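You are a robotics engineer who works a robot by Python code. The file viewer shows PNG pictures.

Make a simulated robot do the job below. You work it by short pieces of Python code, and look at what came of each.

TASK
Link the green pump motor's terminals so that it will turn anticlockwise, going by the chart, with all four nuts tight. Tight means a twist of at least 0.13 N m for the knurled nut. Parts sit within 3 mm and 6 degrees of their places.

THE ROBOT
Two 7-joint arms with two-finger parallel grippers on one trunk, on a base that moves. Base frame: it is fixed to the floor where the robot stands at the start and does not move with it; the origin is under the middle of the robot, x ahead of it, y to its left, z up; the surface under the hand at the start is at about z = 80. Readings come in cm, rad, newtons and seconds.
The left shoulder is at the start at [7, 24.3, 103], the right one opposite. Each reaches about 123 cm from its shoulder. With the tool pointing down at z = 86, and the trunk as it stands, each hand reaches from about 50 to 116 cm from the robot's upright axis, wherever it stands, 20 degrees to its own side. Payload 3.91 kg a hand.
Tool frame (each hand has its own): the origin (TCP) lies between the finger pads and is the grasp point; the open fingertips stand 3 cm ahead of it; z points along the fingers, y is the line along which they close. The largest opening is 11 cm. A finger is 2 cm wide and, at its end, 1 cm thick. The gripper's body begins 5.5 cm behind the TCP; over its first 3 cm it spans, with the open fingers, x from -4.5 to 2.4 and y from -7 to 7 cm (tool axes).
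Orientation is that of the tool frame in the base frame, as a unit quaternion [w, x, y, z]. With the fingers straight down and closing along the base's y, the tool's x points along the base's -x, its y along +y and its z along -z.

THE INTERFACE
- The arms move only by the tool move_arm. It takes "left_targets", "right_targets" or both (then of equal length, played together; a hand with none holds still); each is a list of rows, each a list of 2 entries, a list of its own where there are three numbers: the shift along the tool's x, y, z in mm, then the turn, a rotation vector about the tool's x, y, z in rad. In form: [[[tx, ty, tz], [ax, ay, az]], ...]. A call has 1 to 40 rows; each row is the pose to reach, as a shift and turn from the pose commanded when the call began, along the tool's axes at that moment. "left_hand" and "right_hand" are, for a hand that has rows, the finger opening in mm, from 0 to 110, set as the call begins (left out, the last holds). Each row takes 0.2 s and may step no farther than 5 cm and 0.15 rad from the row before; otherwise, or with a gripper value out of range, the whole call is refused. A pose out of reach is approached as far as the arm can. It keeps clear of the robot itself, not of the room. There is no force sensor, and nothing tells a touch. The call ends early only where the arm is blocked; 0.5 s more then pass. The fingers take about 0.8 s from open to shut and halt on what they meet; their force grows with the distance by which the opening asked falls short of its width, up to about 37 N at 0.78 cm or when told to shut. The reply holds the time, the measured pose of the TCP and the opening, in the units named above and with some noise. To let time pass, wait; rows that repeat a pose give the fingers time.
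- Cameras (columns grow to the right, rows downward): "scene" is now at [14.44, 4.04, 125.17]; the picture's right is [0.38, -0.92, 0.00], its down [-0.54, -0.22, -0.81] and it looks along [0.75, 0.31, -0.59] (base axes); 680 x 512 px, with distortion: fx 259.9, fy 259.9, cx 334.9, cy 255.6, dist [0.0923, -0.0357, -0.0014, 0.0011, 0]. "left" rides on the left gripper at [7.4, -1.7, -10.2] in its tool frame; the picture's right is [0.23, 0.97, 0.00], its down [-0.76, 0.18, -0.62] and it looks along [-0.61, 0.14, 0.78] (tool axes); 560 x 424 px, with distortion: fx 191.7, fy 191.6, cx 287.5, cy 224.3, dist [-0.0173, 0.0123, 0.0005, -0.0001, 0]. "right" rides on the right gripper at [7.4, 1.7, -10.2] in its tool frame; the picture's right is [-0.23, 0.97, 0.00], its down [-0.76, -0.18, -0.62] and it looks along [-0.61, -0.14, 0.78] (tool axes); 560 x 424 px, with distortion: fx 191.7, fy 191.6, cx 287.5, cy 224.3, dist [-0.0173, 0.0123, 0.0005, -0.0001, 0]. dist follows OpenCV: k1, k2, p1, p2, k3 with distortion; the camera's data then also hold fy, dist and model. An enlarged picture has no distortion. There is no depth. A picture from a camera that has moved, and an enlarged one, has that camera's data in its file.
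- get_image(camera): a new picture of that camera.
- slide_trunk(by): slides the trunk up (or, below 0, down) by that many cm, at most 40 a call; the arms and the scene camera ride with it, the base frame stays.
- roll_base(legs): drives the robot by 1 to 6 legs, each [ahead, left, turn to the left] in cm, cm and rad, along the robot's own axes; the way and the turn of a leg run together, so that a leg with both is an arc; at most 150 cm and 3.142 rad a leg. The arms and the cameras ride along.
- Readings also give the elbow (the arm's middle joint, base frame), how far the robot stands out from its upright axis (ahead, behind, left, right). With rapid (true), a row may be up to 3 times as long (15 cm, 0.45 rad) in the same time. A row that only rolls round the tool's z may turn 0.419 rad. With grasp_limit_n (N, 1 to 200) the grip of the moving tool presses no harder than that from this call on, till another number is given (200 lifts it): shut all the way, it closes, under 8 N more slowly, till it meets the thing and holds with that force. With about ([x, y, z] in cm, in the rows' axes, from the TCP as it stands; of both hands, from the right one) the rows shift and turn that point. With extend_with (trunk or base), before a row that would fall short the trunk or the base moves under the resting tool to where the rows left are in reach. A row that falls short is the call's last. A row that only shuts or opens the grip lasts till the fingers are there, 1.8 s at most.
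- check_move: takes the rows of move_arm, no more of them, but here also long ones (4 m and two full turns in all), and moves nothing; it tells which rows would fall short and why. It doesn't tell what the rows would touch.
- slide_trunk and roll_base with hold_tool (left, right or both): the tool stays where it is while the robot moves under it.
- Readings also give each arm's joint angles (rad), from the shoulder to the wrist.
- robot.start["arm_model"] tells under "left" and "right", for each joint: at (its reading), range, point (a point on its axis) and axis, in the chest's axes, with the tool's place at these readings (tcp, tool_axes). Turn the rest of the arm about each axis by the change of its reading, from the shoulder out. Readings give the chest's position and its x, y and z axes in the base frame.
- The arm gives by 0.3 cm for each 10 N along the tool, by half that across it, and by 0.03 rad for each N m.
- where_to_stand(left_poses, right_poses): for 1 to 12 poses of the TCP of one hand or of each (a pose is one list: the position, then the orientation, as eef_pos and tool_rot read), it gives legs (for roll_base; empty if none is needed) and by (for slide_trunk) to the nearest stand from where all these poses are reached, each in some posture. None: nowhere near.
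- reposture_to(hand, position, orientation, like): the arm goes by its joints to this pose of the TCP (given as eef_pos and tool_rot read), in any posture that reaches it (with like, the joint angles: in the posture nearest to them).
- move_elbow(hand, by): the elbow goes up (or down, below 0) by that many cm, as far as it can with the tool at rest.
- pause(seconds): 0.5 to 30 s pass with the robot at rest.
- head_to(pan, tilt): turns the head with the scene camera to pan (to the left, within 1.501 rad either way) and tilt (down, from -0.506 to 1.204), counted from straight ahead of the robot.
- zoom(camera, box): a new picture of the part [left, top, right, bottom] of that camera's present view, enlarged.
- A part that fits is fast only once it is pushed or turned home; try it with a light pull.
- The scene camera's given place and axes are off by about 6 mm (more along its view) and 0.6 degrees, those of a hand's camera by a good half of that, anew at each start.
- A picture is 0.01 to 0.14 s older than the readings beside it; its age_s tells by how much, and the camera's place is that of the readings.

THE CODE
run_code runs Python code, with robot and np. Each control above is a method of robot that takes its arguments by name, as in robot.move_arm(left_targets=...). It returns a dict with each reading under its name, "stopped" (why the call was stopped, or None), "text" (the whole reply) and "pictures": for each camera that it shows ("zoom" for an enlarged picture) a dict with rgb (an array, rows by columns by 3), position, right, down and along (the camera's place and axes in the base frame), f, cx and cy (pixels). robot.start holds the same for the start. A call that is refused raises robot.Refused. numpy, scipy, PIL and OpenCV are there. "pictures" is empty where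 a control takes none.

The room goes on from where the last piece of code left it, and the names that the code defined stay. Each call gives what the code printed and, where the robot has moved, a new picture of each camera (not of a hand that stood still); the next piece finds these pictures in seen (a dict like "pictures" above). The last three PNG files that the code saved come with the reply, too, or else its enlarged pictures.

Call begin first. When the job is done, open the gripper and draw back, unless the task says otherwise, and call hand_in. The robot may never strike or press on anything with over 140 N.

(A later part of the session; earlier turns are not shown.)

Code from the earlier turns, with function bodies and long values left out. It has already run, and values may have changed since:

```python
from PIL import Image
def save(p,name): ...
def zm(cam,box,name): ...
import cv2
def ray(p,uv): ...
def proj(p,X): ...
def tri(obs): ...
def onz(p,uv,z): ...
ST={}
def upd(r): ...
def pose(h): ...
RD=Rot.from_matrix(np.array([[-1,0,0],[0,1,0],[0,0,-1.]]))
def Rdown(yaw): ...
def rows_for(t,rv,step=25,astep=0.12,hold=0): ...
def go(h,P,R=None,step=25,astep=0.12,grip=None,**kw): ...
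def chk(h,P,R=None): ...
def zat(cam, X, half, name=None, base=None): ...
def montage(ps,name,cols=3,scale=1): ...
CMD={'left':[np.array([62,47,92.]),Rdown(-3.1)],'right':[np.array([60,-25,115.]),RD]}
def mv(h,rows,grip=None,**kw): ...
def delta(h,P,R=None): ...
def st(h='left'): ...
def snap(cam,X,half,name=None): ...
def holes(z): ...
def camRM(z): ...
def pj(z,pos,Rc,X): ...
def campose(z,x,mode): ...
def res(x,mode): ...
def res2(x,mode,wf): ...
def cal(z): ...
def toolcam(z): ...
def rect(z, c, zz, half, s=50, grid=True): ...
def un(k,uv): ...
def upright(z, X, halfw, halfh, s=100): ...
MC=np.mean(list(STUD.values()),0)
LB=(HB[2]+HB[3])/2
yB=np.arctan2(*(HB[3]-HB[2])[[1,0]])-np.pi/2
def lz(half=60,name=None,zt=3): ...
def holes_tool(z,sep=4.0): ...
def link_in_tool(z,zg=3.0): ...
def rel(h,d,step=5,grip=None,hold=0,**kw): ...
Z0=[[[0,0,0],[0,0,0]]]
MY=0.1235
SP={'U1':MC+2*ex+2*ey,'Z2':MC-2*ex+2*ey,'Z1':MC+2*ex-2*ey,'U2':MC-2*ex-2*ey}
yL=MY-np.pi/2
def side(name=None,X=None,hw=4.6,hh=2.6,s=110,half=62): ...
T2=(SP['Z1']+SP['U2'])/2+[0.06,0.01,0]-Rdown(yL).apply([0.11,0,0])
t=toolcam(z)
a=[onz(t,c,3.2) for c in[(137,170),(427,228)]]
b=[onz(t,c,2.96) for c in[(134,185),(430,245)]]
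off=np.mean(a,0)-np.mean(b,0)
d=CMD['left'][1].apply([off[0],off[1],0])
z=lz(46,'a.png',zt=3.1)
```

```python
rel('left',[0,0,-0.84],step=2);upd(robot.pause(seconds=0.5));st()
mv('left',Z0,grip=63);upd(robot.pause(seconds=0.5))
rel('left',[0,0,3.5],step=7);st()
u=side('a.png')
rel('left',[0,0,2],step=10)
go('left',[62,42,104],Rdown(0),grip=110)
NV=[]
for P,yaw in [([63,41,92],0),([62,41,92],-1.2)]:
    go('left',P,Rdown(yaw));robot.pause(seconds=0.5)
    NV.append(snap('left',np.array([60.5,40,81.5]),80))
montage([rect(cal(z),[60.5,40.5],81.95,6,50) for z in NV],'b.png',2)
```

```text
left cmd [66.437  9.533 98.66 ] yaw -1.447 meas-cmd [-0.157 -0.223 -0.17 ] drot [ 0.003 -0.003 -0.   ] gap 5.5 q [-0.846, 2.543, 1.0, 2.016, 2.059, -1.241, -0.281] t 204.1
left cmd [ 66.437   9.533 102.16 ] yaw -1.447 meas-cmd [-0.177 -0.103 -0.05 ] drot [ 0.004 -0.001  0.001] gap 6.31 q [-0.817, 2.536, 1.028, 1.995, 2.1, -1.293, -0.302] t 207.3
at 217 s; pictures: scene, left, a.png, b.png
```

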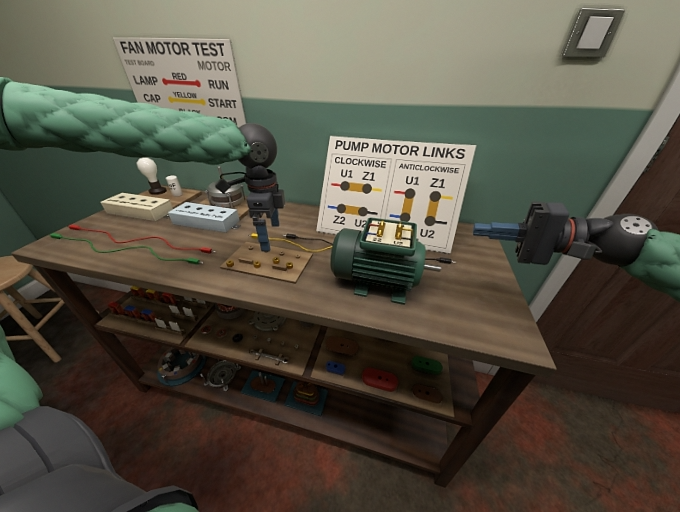

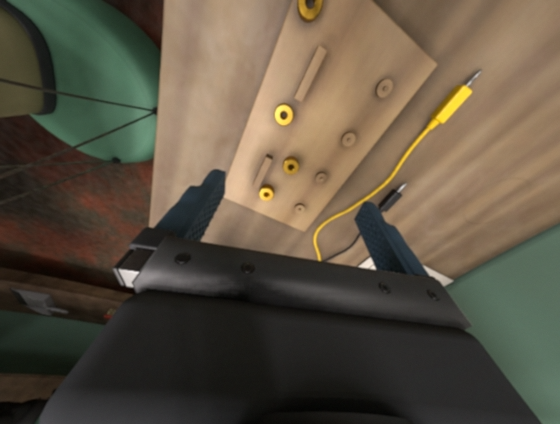

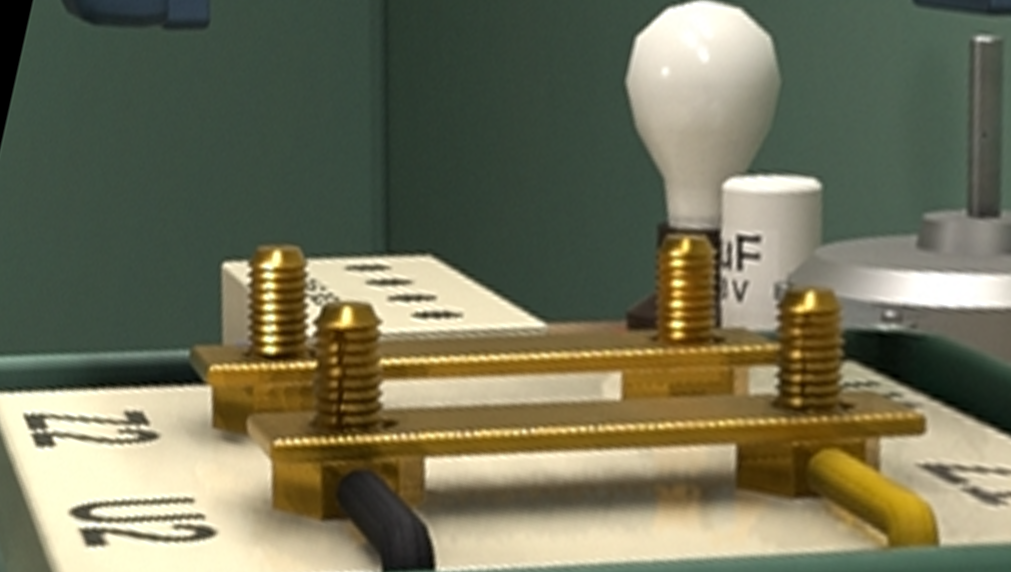

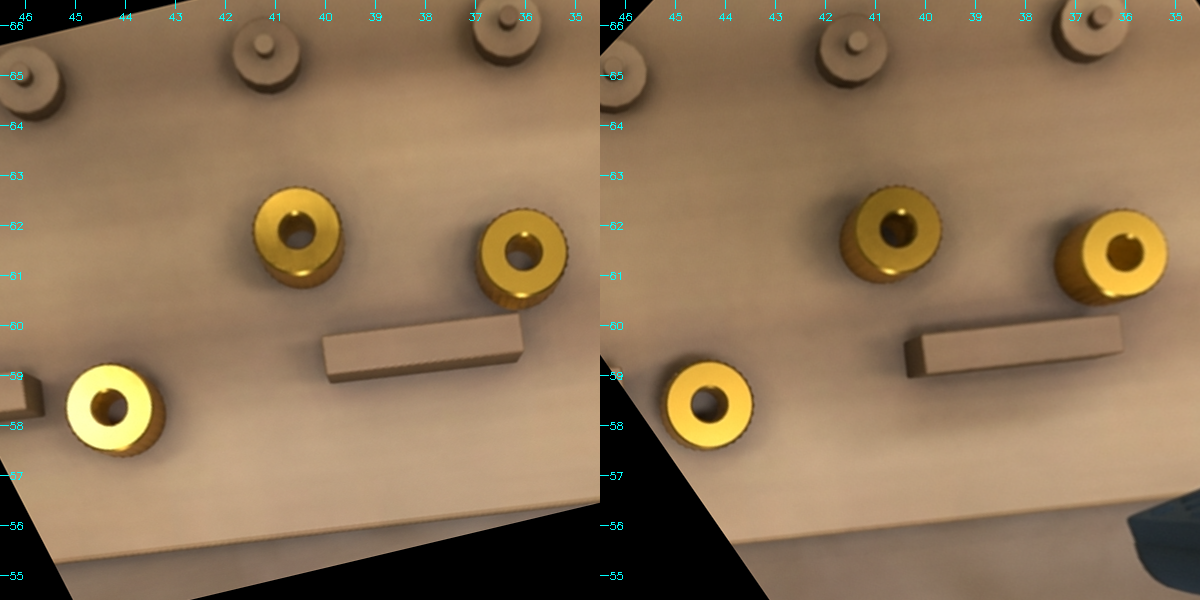

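```python
NUT={1:np.array([61.48,36.03]),2:np.array([61.93,40.57]),3:np.array([58.42,44.35]),4:np.array([56.03,51.3])}
def nutview(z,zt,name=None,half=2.0,s=120):
    # view in tool frame, plane z=zt; up=+x tool, right=+y tool
    t=toolcam(z);n=int(2*half*s);g=(np.arange(n)-n/2+0.5)/s
    Yg,Xg=np.meshgrid(g,-g)
    uv=proj(t,np.stack([Xg.ravel(),Yg.ravel(),np.full(n*n,zt)],1)).reshape(n,n,2).astype(np.float32)
    im=cv2.remap(np.asarray(z['rgb']).astype(np.uint8),uv[...,0],uv[...,1],cv2.INTER_CUBIC)
    c=n//2
    cv2.circle(im,(c,c),int(0.875*s),(255,0,0),1);cv2.circle(im,(c,c),int(0.36*s),(255,0,0),1);cv2.drawMarker(im,(c,c),(0,255,255),cv2.MARKER_CROSS,12,1)
    if name: Image.fromarray(im).save(name)
    return im
go('left',[*NUT[2],90],Rdown(0),grip=27)
go('left',[*NUT[2],85.4],Rdown(0),step=10)
upd(robot.pause(seconds=0.5));st()
z=lz(46,'a.png',zt=3);nutview(z,85.4-81.95,'b.png')
```

```text
left cmd [61.93 40.57 85.4 ] yaw 0.000 meas-cmd [-0.15 -0.13 -0.05] drot [ 0.002  0.002 -0.004] gap 2.68 q [-0.654, 2.049, 0.506, 2.145, 1.784, -1.201, 0.799] t 221.5
at 222 s; pictures: scene, left, a.png, b.png
```

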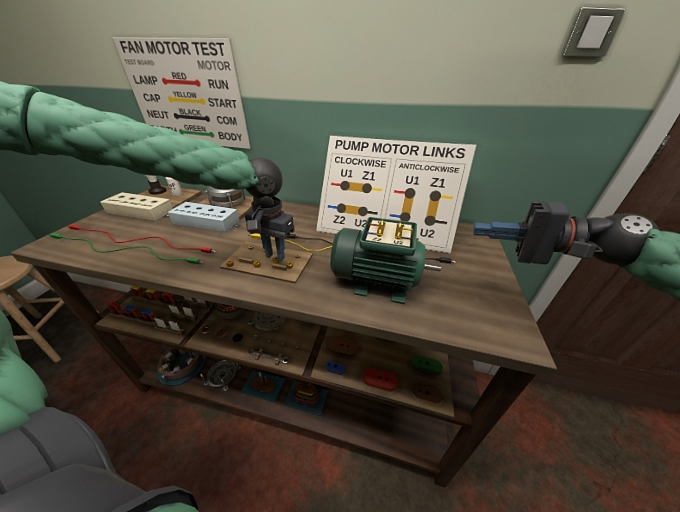

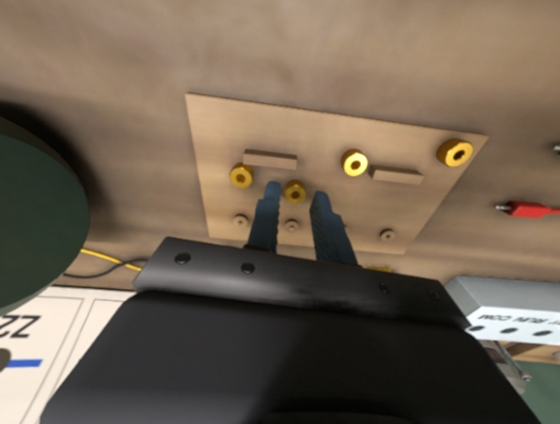

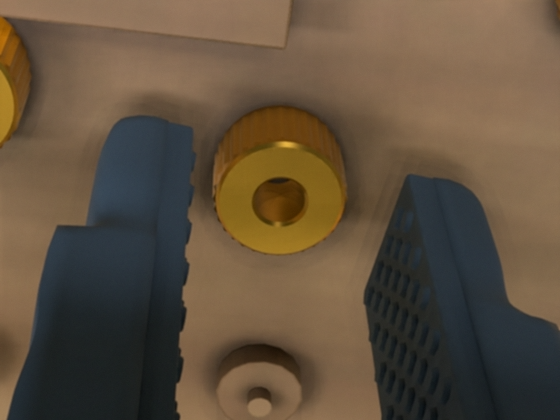

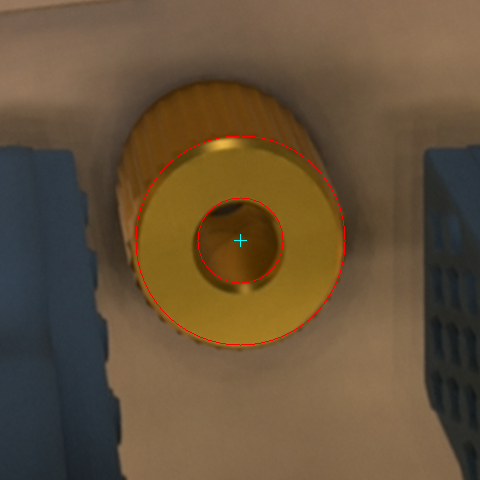

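```python
go('left',[NUT[2][0]+0.02,NUT[2][1]-0.02,84.1],Rdown(0),step=4);upd(robot.pause(seconds=0.5))
z=lz(46,None,zt=2.5);i1=nutview(z,2.15)
mv('left',Z0,grip=0,grasp_limit_n=15);upd(robot.pause(seconds=0.5));st()
rel('left',[0,0,2.5],step=5);upd(robot.pause(seconds=0.5));st()
z=lz(46,None,zt=2.5);i2=nutview(z,2.15)
montage([i1,i2],'a.png',2)
zs=snap('scene',CMD['left'][0]+[0,0,-3],30,'b.png')
```

```text
left cmd [61.95 40.55 84.1 ] yaw 0.000 meas-cmd [-0.08 -0.11 -0.15] drot [ 0.002  0.    -0.004] gap 1.69 q [-0.674, 2.054, 0.497, 2.143, 1.765, -1.176, 0.805] t 224.8
left cmd [61.95 40.55 86.6 ] yaw 0.000 meas-cmd [ 0.03 -0.09 -0.01] drot [ 0.002  0.    -0.004] gap 1.69 q [-0.639, 2.047, 0.515, 2.142, 1.798, -1.222, 0.792] t 226.7
at 227 s; pictures: scene, left, a.png, b.png
```

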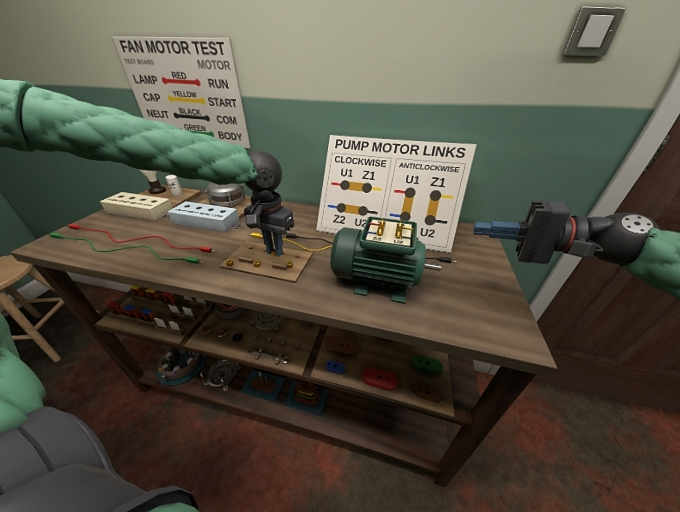

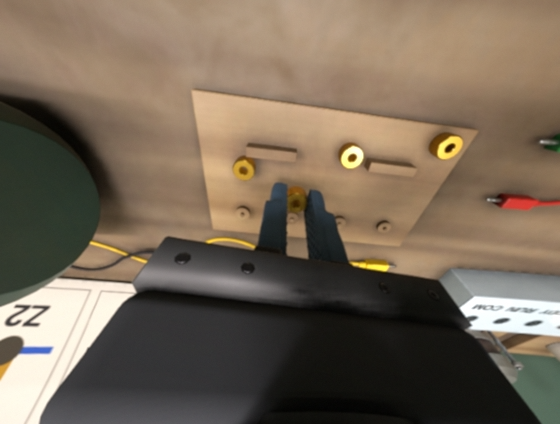

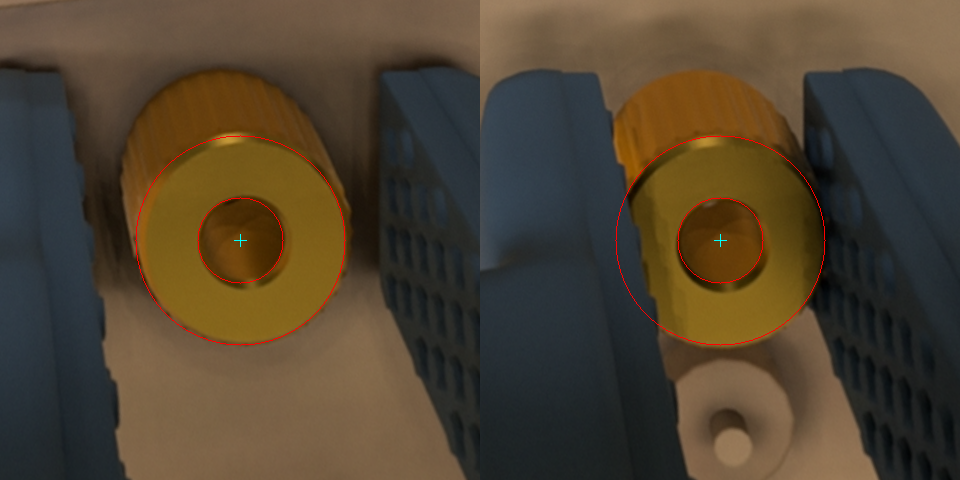

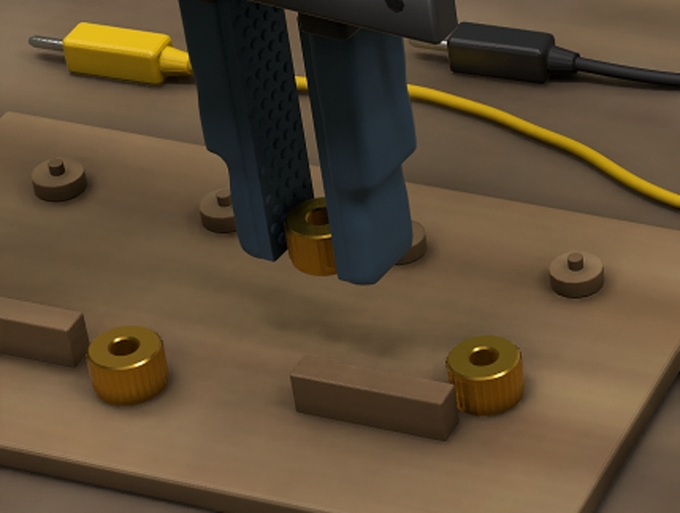

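```python
Y0=MY+np.pi/2
go('left',[*NUT[2],104],Rdown(0),step=20)
S=SP['U1']
go('left',[S[0],S[1],104],Rdown(Y0),step=20)
go('left',[S[0],S[1],102.3],Rdown(Y0),step=6);upd(robot.pause(seconds=0.5));st()
def mark(z,name):
    t=cal(z);im=np.asarray(z['rgb']).astype(np.uint8).copy()
    im=cv2.resize(im,None,fx=2,fy=2,interpolation=cv2.INTER_CUBIC)
    for n,X in SP.items():
        c=proj(t,X+0.2*np.stack([np.cos(np.linspace(0,6.283,30)),np.sin(np.linspace(0,6.283,30)),np.zeros(30)],1))*2+0.5
        cv2.polylines(im,[c.round().astype(np.int32)],True,(255,0,0),1)
    Image.fromarray(im).save(name);print({n:proj(t,X)[0].round(1).tolist() for n,X in SP.items()})
z=lz(80,None,zt=5);mark(z,'a.png');u=side('b.png',MC+[0,0,1])
```

```text
left cmd [ 67.89   13.719 102.3  ] yaw 1.694 meas-cmd [-0.17  -0.239 -0.14 ] drot [ 0.002 -0.004 -0.005] gap 1.69 q [-0.737, 2.519, 0.904, 1.983, 2.14, -1.25, 2.73] t 234.7
{'U1': [281.2, 203.0], 'Z2': [423.9, 234.2], 'Z1': [325.9, 45.2], 'U2': [489.1, 87.1]}
at 235 s; pictures: scene, left, a.png, b.png
```

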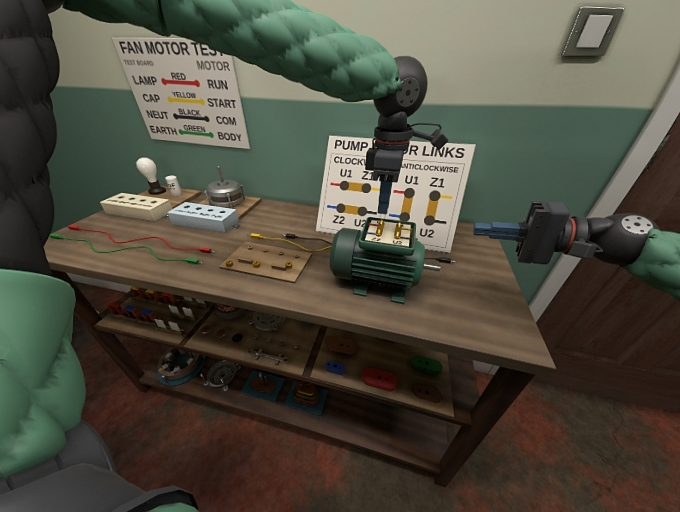

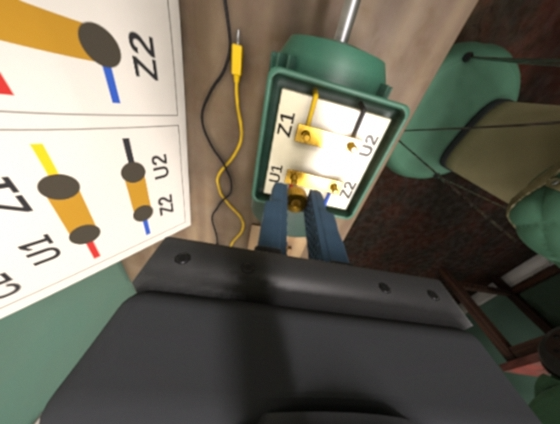

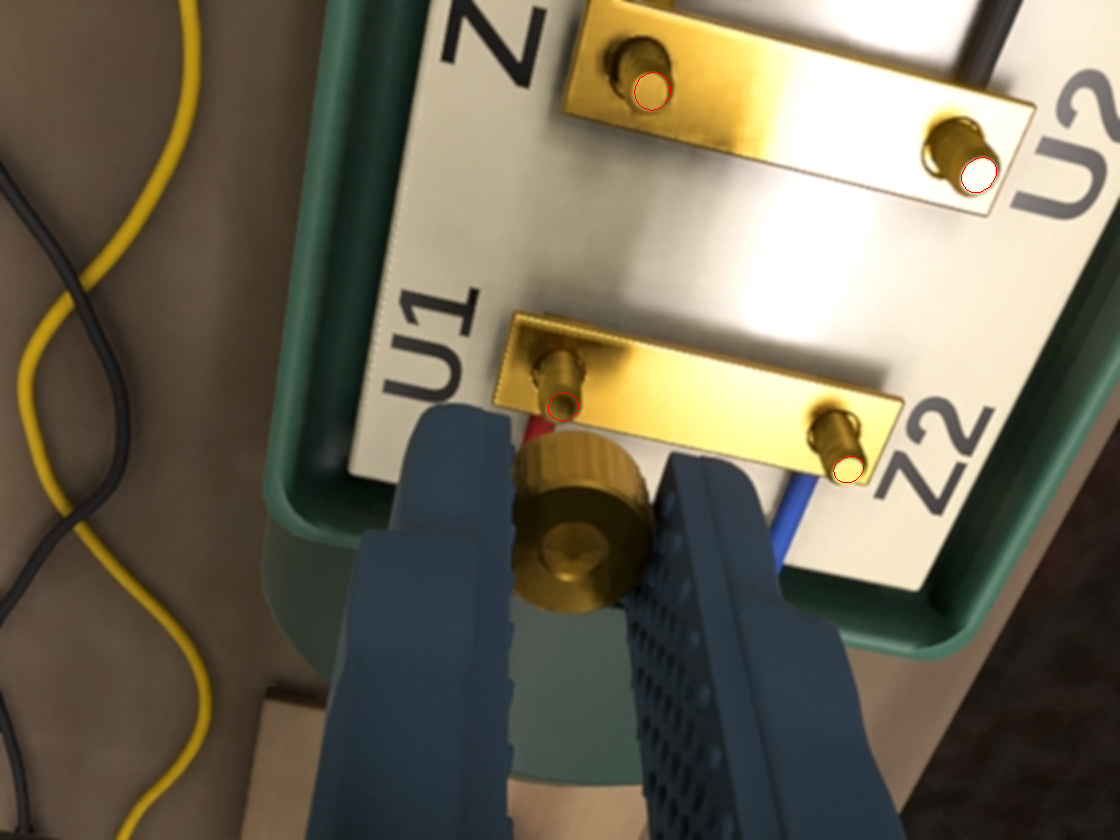

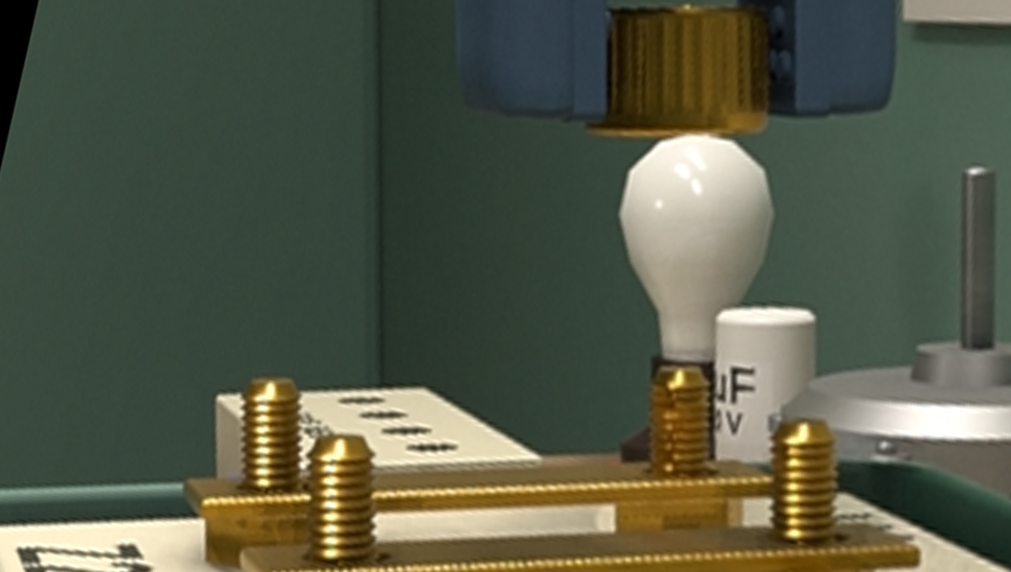

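```python
def sidez(S,name=None,dz=0.3):
    X=S+[-0.6,0,dz]
    zr=snap('right',X,40);u=upright(zr,X,2.6,2.0,100)
    if name: save(u,name)
    return u
ims=[]
for zc in [100.1,99.75,99.55]:
    go('left',[S[0],S[1],zc],Rdown(Y0),step=3);upd(robot.pause(seconds=0.5));st()
    ims.append(sidez(S));z=lz(46,None,zt=2.5);ims.append(nutview(z,2.05,s=100))
montage(ims[0::2]+ims[1::2],'a.png',3)
```

```text
left cmd [ 67.89   13.719 100.1  ] yaw 1.694 meas-cmd [-0.28  -0.279 -0.1  ] drot [ 0.002 -0.004 -0.005] gap 1.69 q [-0.759, 2.52, 0.894, 1.997, 2.112, -1.222, 2.745] t 237.1
left cmd [67.89  13.719 99.75 ] yaw 1.694 meas-cmd [-0.3   -0.309 -0.11 ] drot [ 0.002 -0.004 -0.005] gap 1.69 q [-0.763, 2.52, 0.89, 2.0, 2.108, -1.215, 2.747] t 238.4
left cmd [67.89  13.719 99.55 ] yaw 1.694 meas-cmd [-0.11  -0.289 -0.03 ] drot [ 0.003 -0.005 -0.005] gap 1.69 q [-0.763, 2.522, 0.888, 2.0, 2.105, -1.213, 2.749] t 239.3
at 239 s; pictures: scene, left, a.png
```

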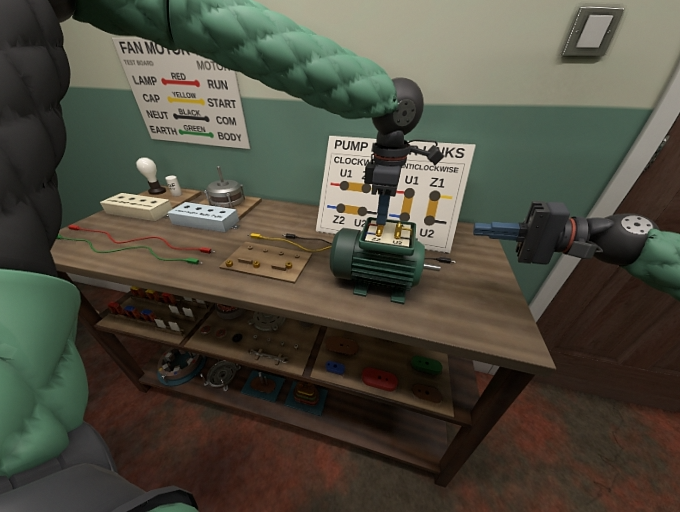

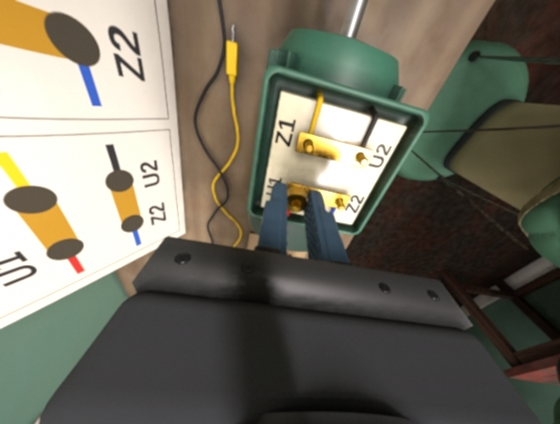

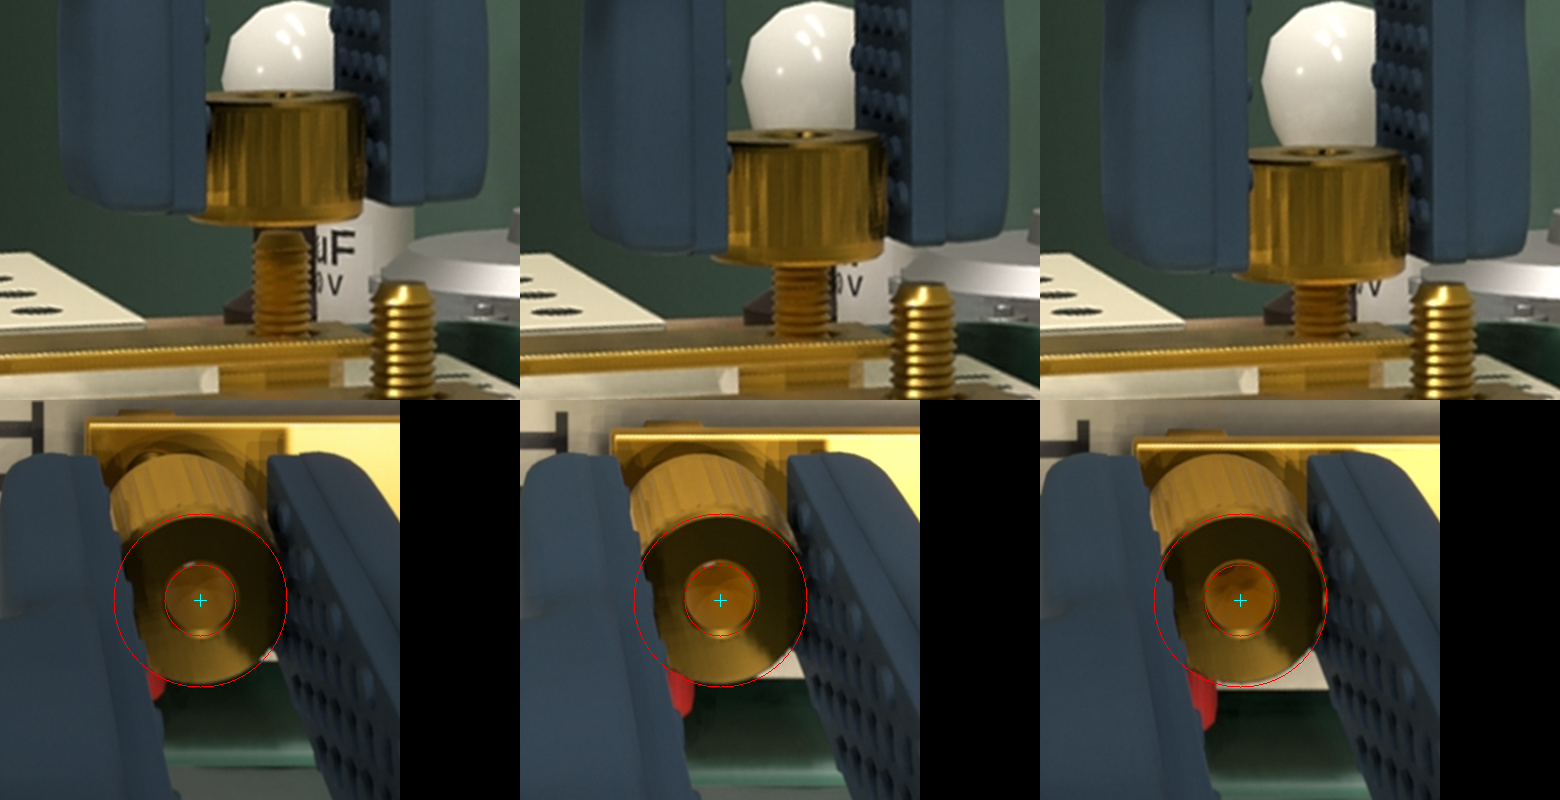

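```python
ims=[]
for zc in [99.4]:
    go('left',[S[0],S[1],zc],Rdown(Y0),step=3);upd(robot.pause(seconds=0.5));st()
    ims.append(sidez(S));z=lz(46,None,zt=2.5);ims.append(nutview(z,2.05,s=100))
montage(ims,'a.png',2)
print(robot.check_move(left_targets=[[[0,0,0],[0,0,0.4*(i+1)]] for i in range(14)])['text'])
```

```text
left cmd [67.89  13.719 99.4  ] yaw 1.694 meas-cmd [-0.28  -0.239 -0.07 ] drot [ 0.003 -0.003 -0.005] gap 1.69 q [-0.764, 2.522, 0.887, 2.0, 2.105, -1.211, 2.749] t 240.4
every row is in reach
at 240 s; pictures: scene, a.png
```

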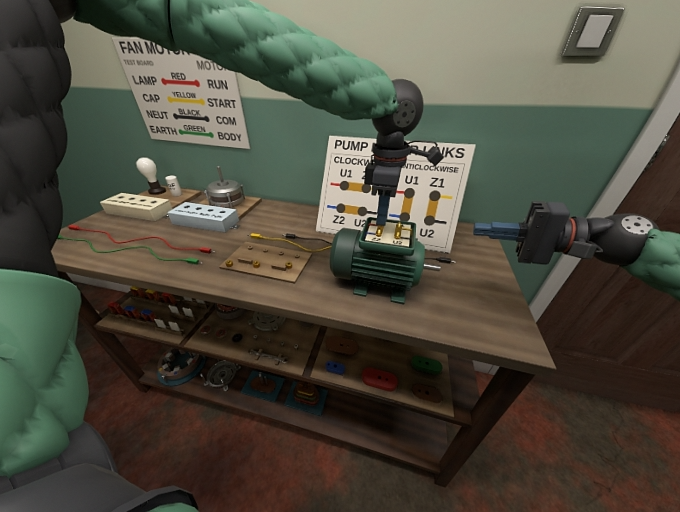

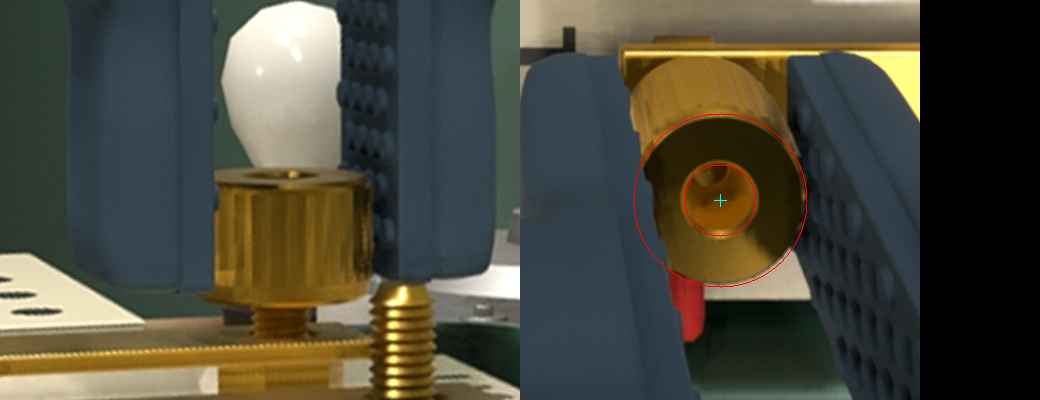

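```python
ims=[]
for zc in [99.28,99.16]:
    go('left',[S[0],S[1],zc],Rdown(Y0),step=3);upd(robot.pause(seconds=0.5));st()
    ims.append(sidez(S));z=lz(46,None,zt=2.5);ims.append(nutview(z,2.05,s=100))
montage(ims[0::2]+ims[1::2],'a.png',2)
```

```text
left cmd [67.89  13.719 99.28 ] yaw 1.694 meas-cmd [-0.28  -0.239  0.04 ] drot [ 0.003 -0.003 -0.005] gap 1.69 q [-0.766, 2.522, 0.887, 2.0, 2.105, -1.21, 2.747] t 241.3
left cmd [67.89  13.719 99.16 ] yaw 1.694 meas-cmd [-0.28  -0.239  0.16 ] drot [ 0.003 -0.005 -0.005] gap 1.69 q [-0.766, 2.524, 0.885, 1.998, 2.103, -1.21, 2.747] t 242.2
at 242 s; pictures: scene, a.png
```

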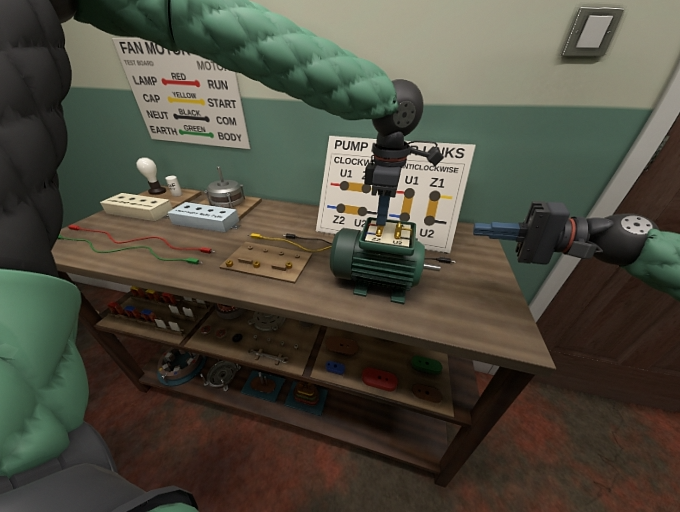

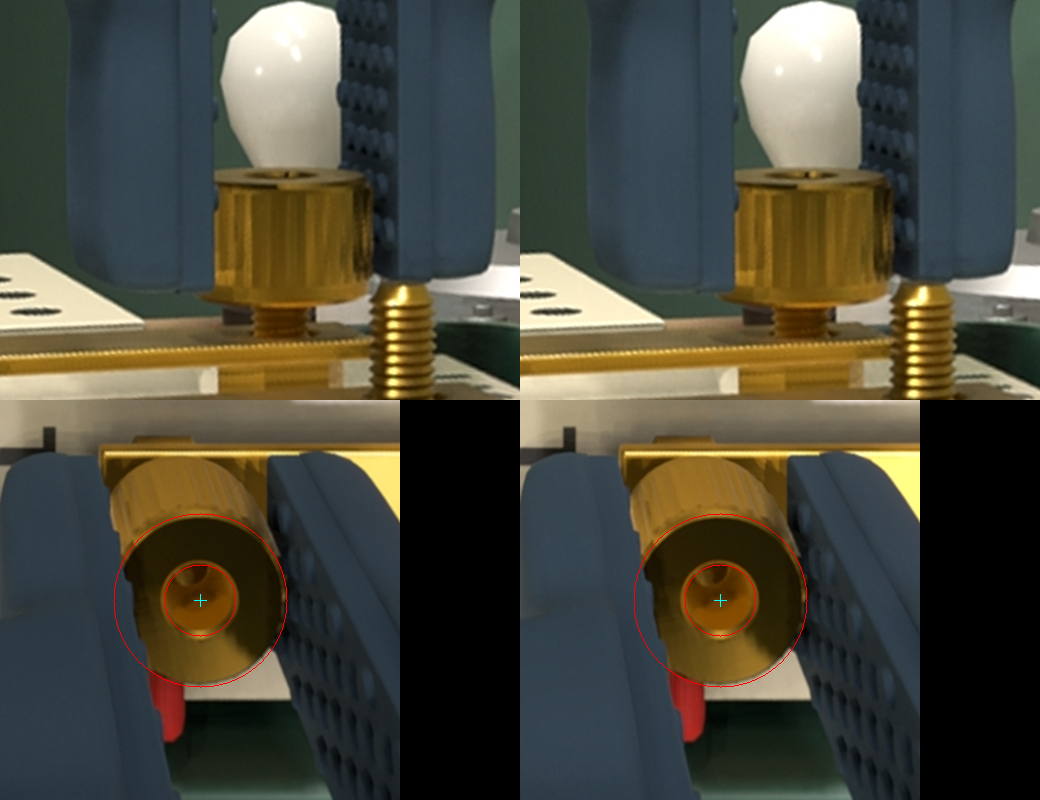

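```python
def roll(a,astep=0.3,grip=None,**kw):
    n=int(np.ceil(abs(a)/astep))
    return mv('left',[[[0,0,0],[0,0,float(a*(i+1)/n)]] for i in range(n)],grip,**kw)
ims=[]
go('left',[S[0],S[1],99.22],Rdown(Y0),step=3)
for a in [np.pi/2,np.pi/2,5.6-np.pi]:
    roll(a,0.2);st()
    ims.append(sidez(S));z=lz(46,None,zt=2.5);ims.append(nutview(z,2.05,s=100))
montage(ims[0::2]+ims[1::2],'a.png',3)
```

```text
left cmd [67.89  13.719 99.22 ] yaw 0.124 meas-cmd [-0.28  -0.249  0.07 ] drot [ 0.002 -0.004 -0.003] gap 1.69 q [-0.929, 2.438, 1.101, 1.998, 1.988, -1.361, 1.257] t 244.6
left cmd [67.89  13.719 99.22 ] yaw -1.447 meas-cmd [-0.22  -0.129  0.03 ] drot [ 0.003 -0.005 -0.007] gap 1.66 q [-0.972, 2.423, 1.155, 2.0, 1.962, -1.396, -0.298] t 246.5
left cmd [67.89  13.719 99.22 ] yaw 2.377 meas-cmd [-0.22  -0.159 -0.18 ] drot [-0.001  0.003 -0.002] gap 1.65 q [-0.993, 2.414, 1.182, 1.998, 1.955, -1.414, -2.751] t 249.6
at 250 s; pictures: scene, left, a.png
```

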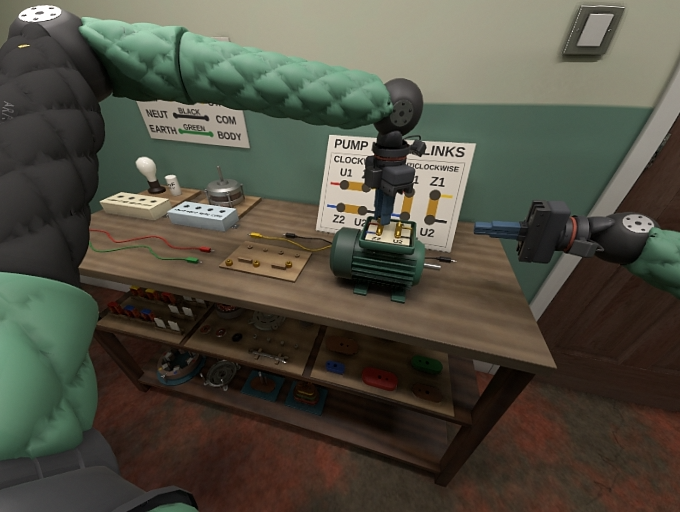

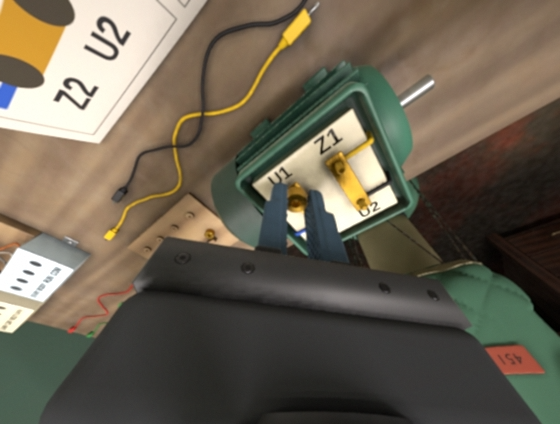

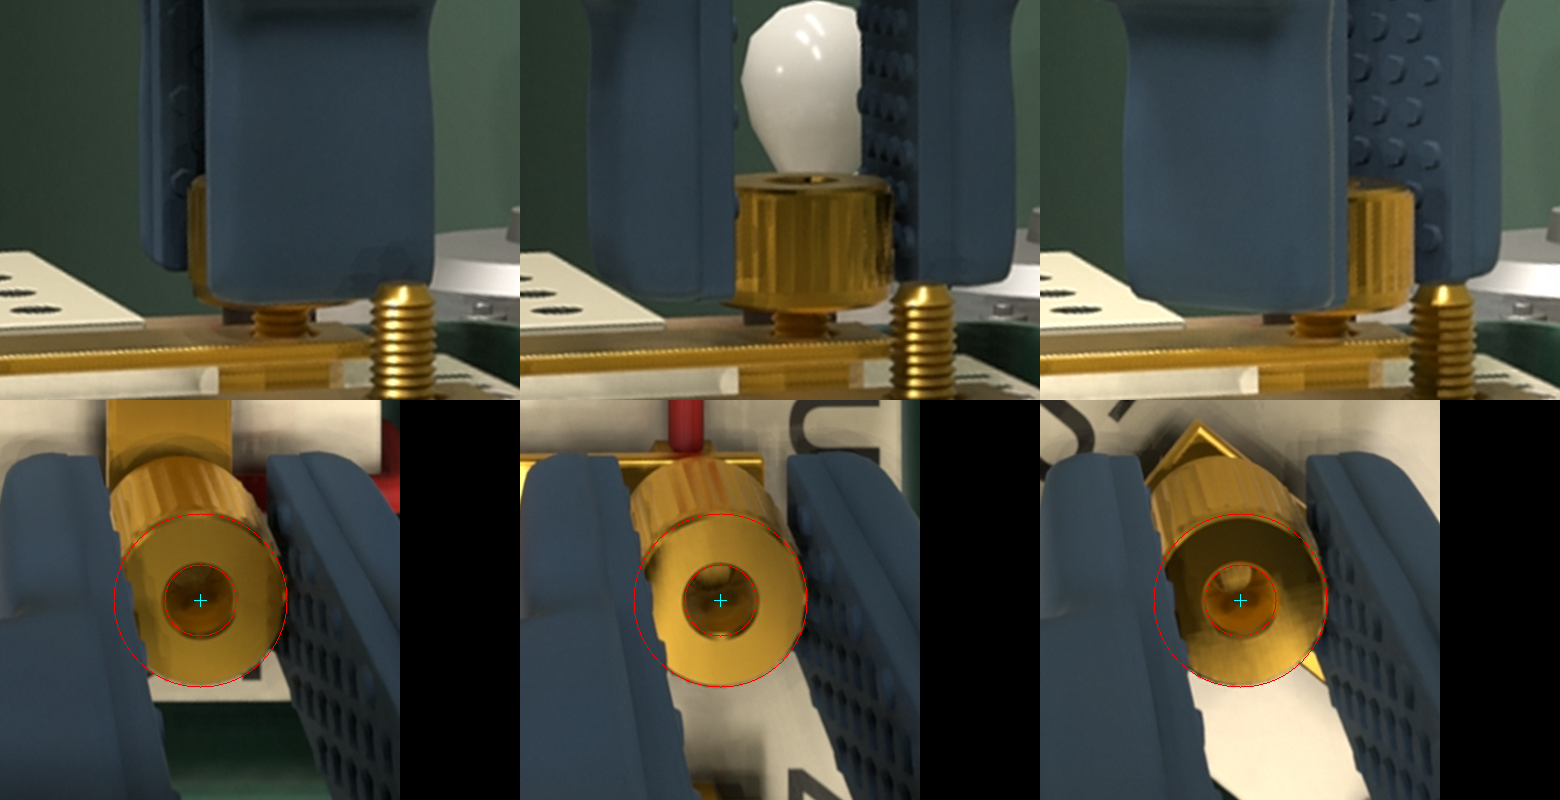

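```python
def stroke(S,zc,force=15,a=5.6,astep=0.3):
    # from the wound-out end: open, wind back, look, grip, turn
    mv('left',Z0,grip=25)
    p,R=CMD['left'];yaw=(R*RD.inv()).as_rotvec()[2]
    back=(Y0-yaw)%(2*np.pi)
    if 1e-3<back<6.2: roll(-back,0.4)
    go('left',[S[0],S[1],zc],Rdown(Y0),step=3)
    u=sidez(S)
    if a:
        mv('left',Z0,grip=0,grasp_limit_n=force);upd(robot.pause(seconds=0.5))
        roll(a,astep);st()
    return u
ims=[stroke(S,99.15),stroke(S,99.08),stroke(S,99.0,a=0)]
montage(ims,'a.png',3)
```

```text
left cmd [67.89  13.719 99.15 ] yaw 2.377 meas-cmd [-0.12  -0.189 -0.17 ] drot [-0.001 -0.002 -0.005] gap 1.65 q [-0.988, 2.417, 1.168, 2.002, 1.955, -1.4, -2.751] t 260.1
left cmd [67.89  13.719 99.08 ] yaw 2.377 meas-cmd [-0.19  -0.129 -0.26 ] drot [ 0.    -0.004 -0.007] gap 1.67 q [-0.986, 2.416, 1.168, 2.004, 1.951, -1.398, -2.752] t 271.4
at 277 s; pictures: scene, left, a.png
```

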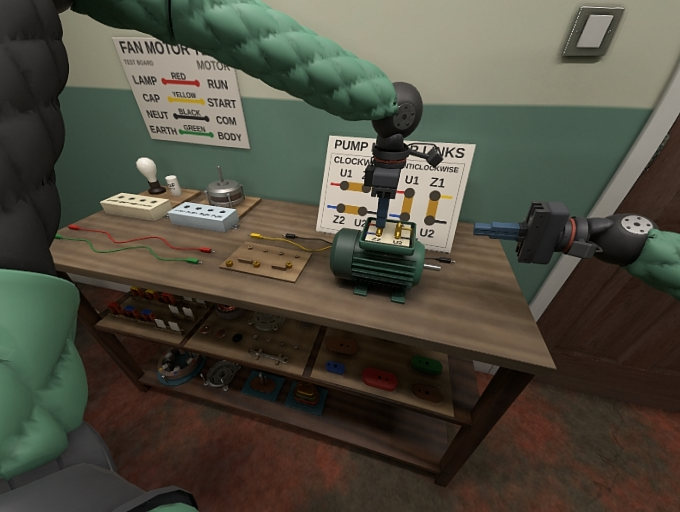

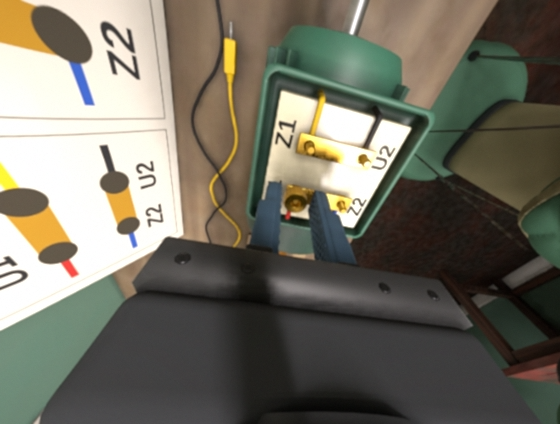

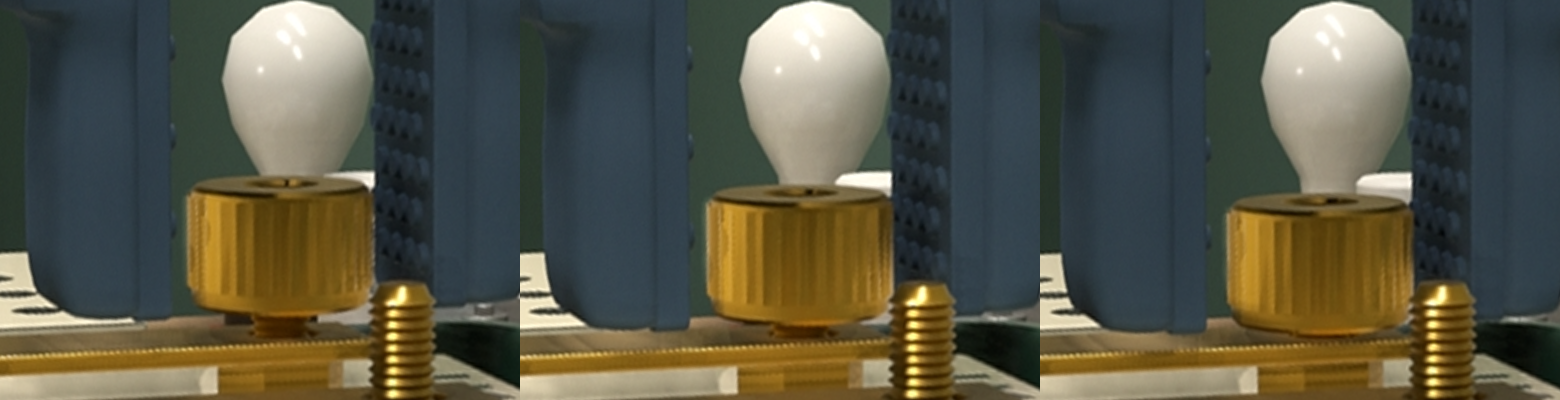

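```python
ims=[stroke(S,99.15),stroke(S,99.15),stroke(S,99.15,a=0)]
montage(ims,'a.png',3)
```

```text
left cmd [67.89  13.719 99.15 ] yaw 2.377 meas-cmd [-0.15  -0.159 -0.19 ] drot [ 0.007 -0.003 -0.005] gap 1.67 q [-0.988, 2.419, 1.173, 2.002, 1.953, -1.408, -2.749] t 283.2
left cmd [67.89  13.719 99.15 ] yaw 2.377 meas-cmd [-0.19  -0.089 -0.15 ] drot [ 0.001 -0.003 -0.005] gap 1.68 q [-0.993, 2.414, 1.18, 2.002, 1.95, -1.408, -2.749] t 293.3
at 297 s; pictures: scene, a.png
```

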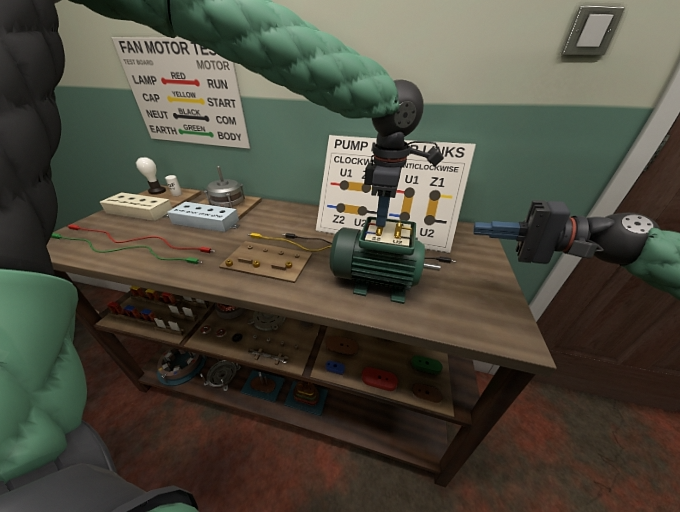

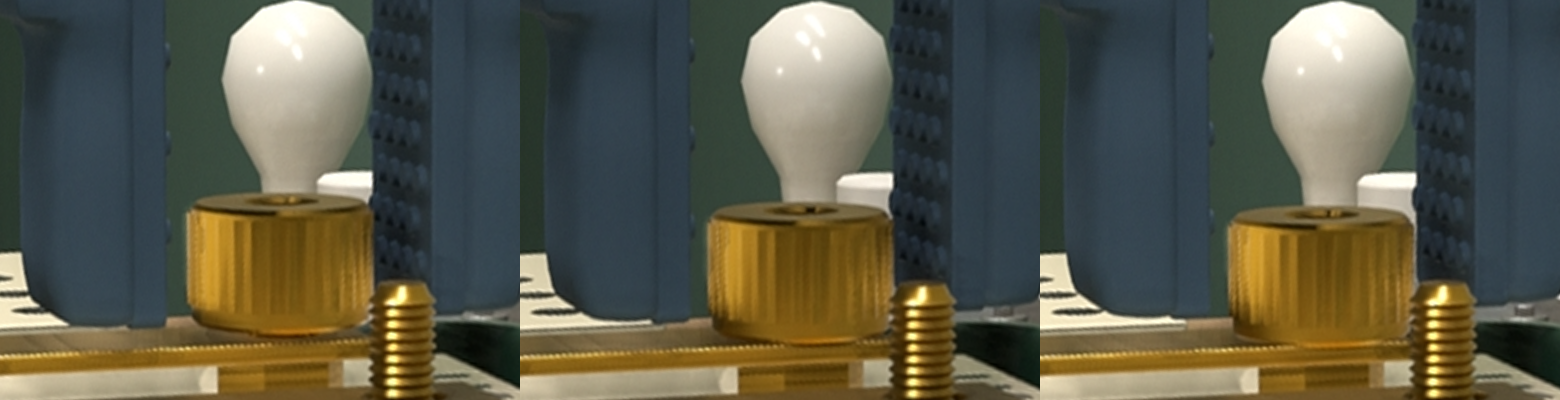

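```python
def yawdiff(z1,z2,c=None):
    # turn of the hand between two pictures with the same commanded pose, from the terminal plate
    ims=[];ms=[]
    for z in(z1,z2):
        t=cal(z);im=rect(t,MC[:2],95.1,5.2,50,grid=False).astype(np.float32)
        ims.append(cv2.GaussianBlur(im.mean(2),(0,0),1.2))
        R_,G_,B_=im[...,0],im[...,1],im[...,2]
        bad=((B_>R_+8)|(im.sum(2)==0)|((B_<0.45*R_)&(R_>40))).astype(np.uint8)
        bad=cv2.morphologyEx(bad,cv2.MORPH_OPEN,np.ones((3,3)))
        ms.append(cv2.dilate(bad,np.ones((25,25))))
    m=(1-np.maximum(*ms)).astype(np.uint8)
    hp=[i-cv2.GaussianBlur(i,(0,0),6) for i in ims]
    cc,W=cv2.findTransformECC(hp[0],hp[1],np.eye(2,3,dtype=np.float32),cv2.MOTION_EUCLIDEAN,(3,200,1e-7),m,1)
    return -np.arctan2(W[1,0],W[0,0]),cc,m.mean()
def twist(force,a=0.3):
    mv('left',Z0,grip=0,grasp_limit_n=force);upd(robot.pause(seconds=0.7))
    roll(a,0.05);upd(robot.pause(seconds=0.7));q1=ST['left_joint angles'];g=ST['left_finger_gap']
    z1=snap('left',MC+[0,0,-1.5],110)
    mv('left',Z0,grip=25);upd(robot.pause(seconds=0.7));q2=ST['left_joint angles']
    z2=snap('left',MC+[0,0,-1.5],110)
    d=yawdiff(z1,z2)
    print('force',force,'gap',g,'spring %.4f rad -> %.2f Nm'%(d[0],d[0]/0.03),'cc %.3f'%d[1],'dq',np.array(q2)-q1)
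    return z1,z2
i0=sidez(S)
z1,z2=twist(15);roll(-0.3);i1=sidez(S)
montage([z1,z2],'a.png',2);montage([i0,i1],'b.png',2)
```

```text
force 15 gap 1.66 spring 0.0052 rad -> 0.17 Nm cc 0.987 dq [-0.004 -0.005  0.002  0.     0.001  0.003 -0.007]
at 303 s; pictures: scene, a.png, b.png
```

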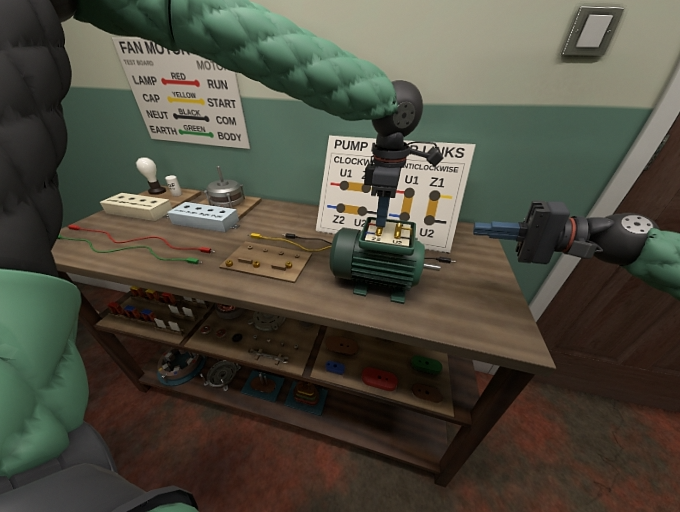

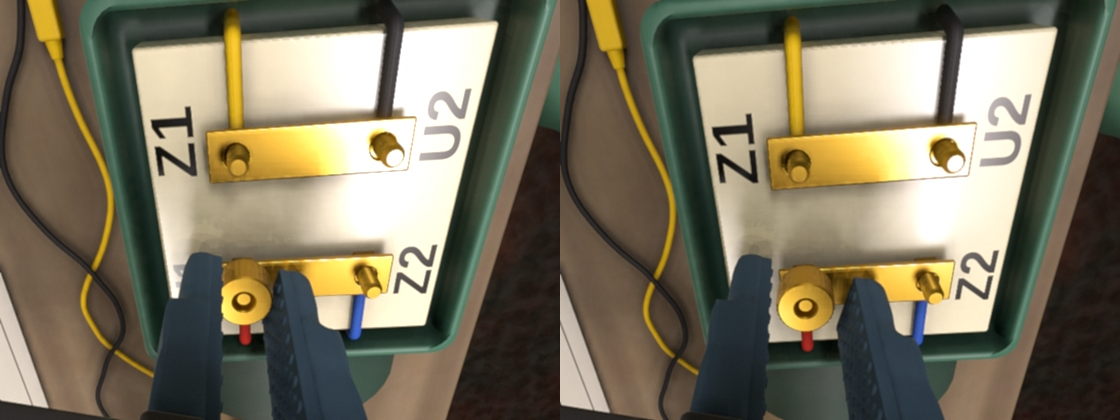

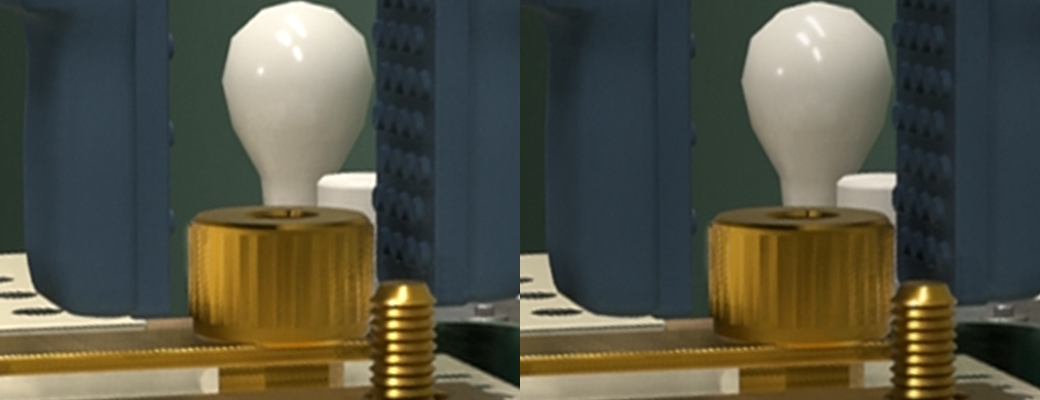

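```python
z1,z2=twist(28,0.8);roll(-0.8);i2=sidez(S)
z1,z2=twist(28,0.45);roll(-0.45);i3=sidez(S)
montage([i1,i2,i3],'a.png',3)
```

```text
force 28 gap 1.64 spring 0.0096 rad -> 0.32 Nm cc 0.988 dq [-0.001  0.002  0.002 -0.002  0.    -0.002 -0.009]
!! off by [-0.36  -0.469 -0.12 ] time: 316.5
left_eef_pos: [67.53, 13.25, 99.03]
left_tool_rot: [0.0, -0.58, 0.814, 0.003]
left_finger_gap: 2.55
left_joint angles: [-0.82, 2.494, 0.955, 1.998, 2.066, -1.264, 2.325]
left_elbow: [41.08, 54.52, 131.98]
right_eef_pos: [69.93, -8.25, 97.64]
right_tool_rot: [0.0, 0.0, 0.748, 0.664]
right_finger_gap: 0.01
right_joint angles: [1.262, 0.967, -1.239, 2.011, -0.546, 0.62, -2.726]
right_elbo
force 28 gap 1.65 spring 0.0103 rad -> 0.34 Nm cc 0.988 dq [-0.003  0.     0.004 -0.003  0.007 -0.004 -0.012]
at 318 s; pictures: scene, a.png
```

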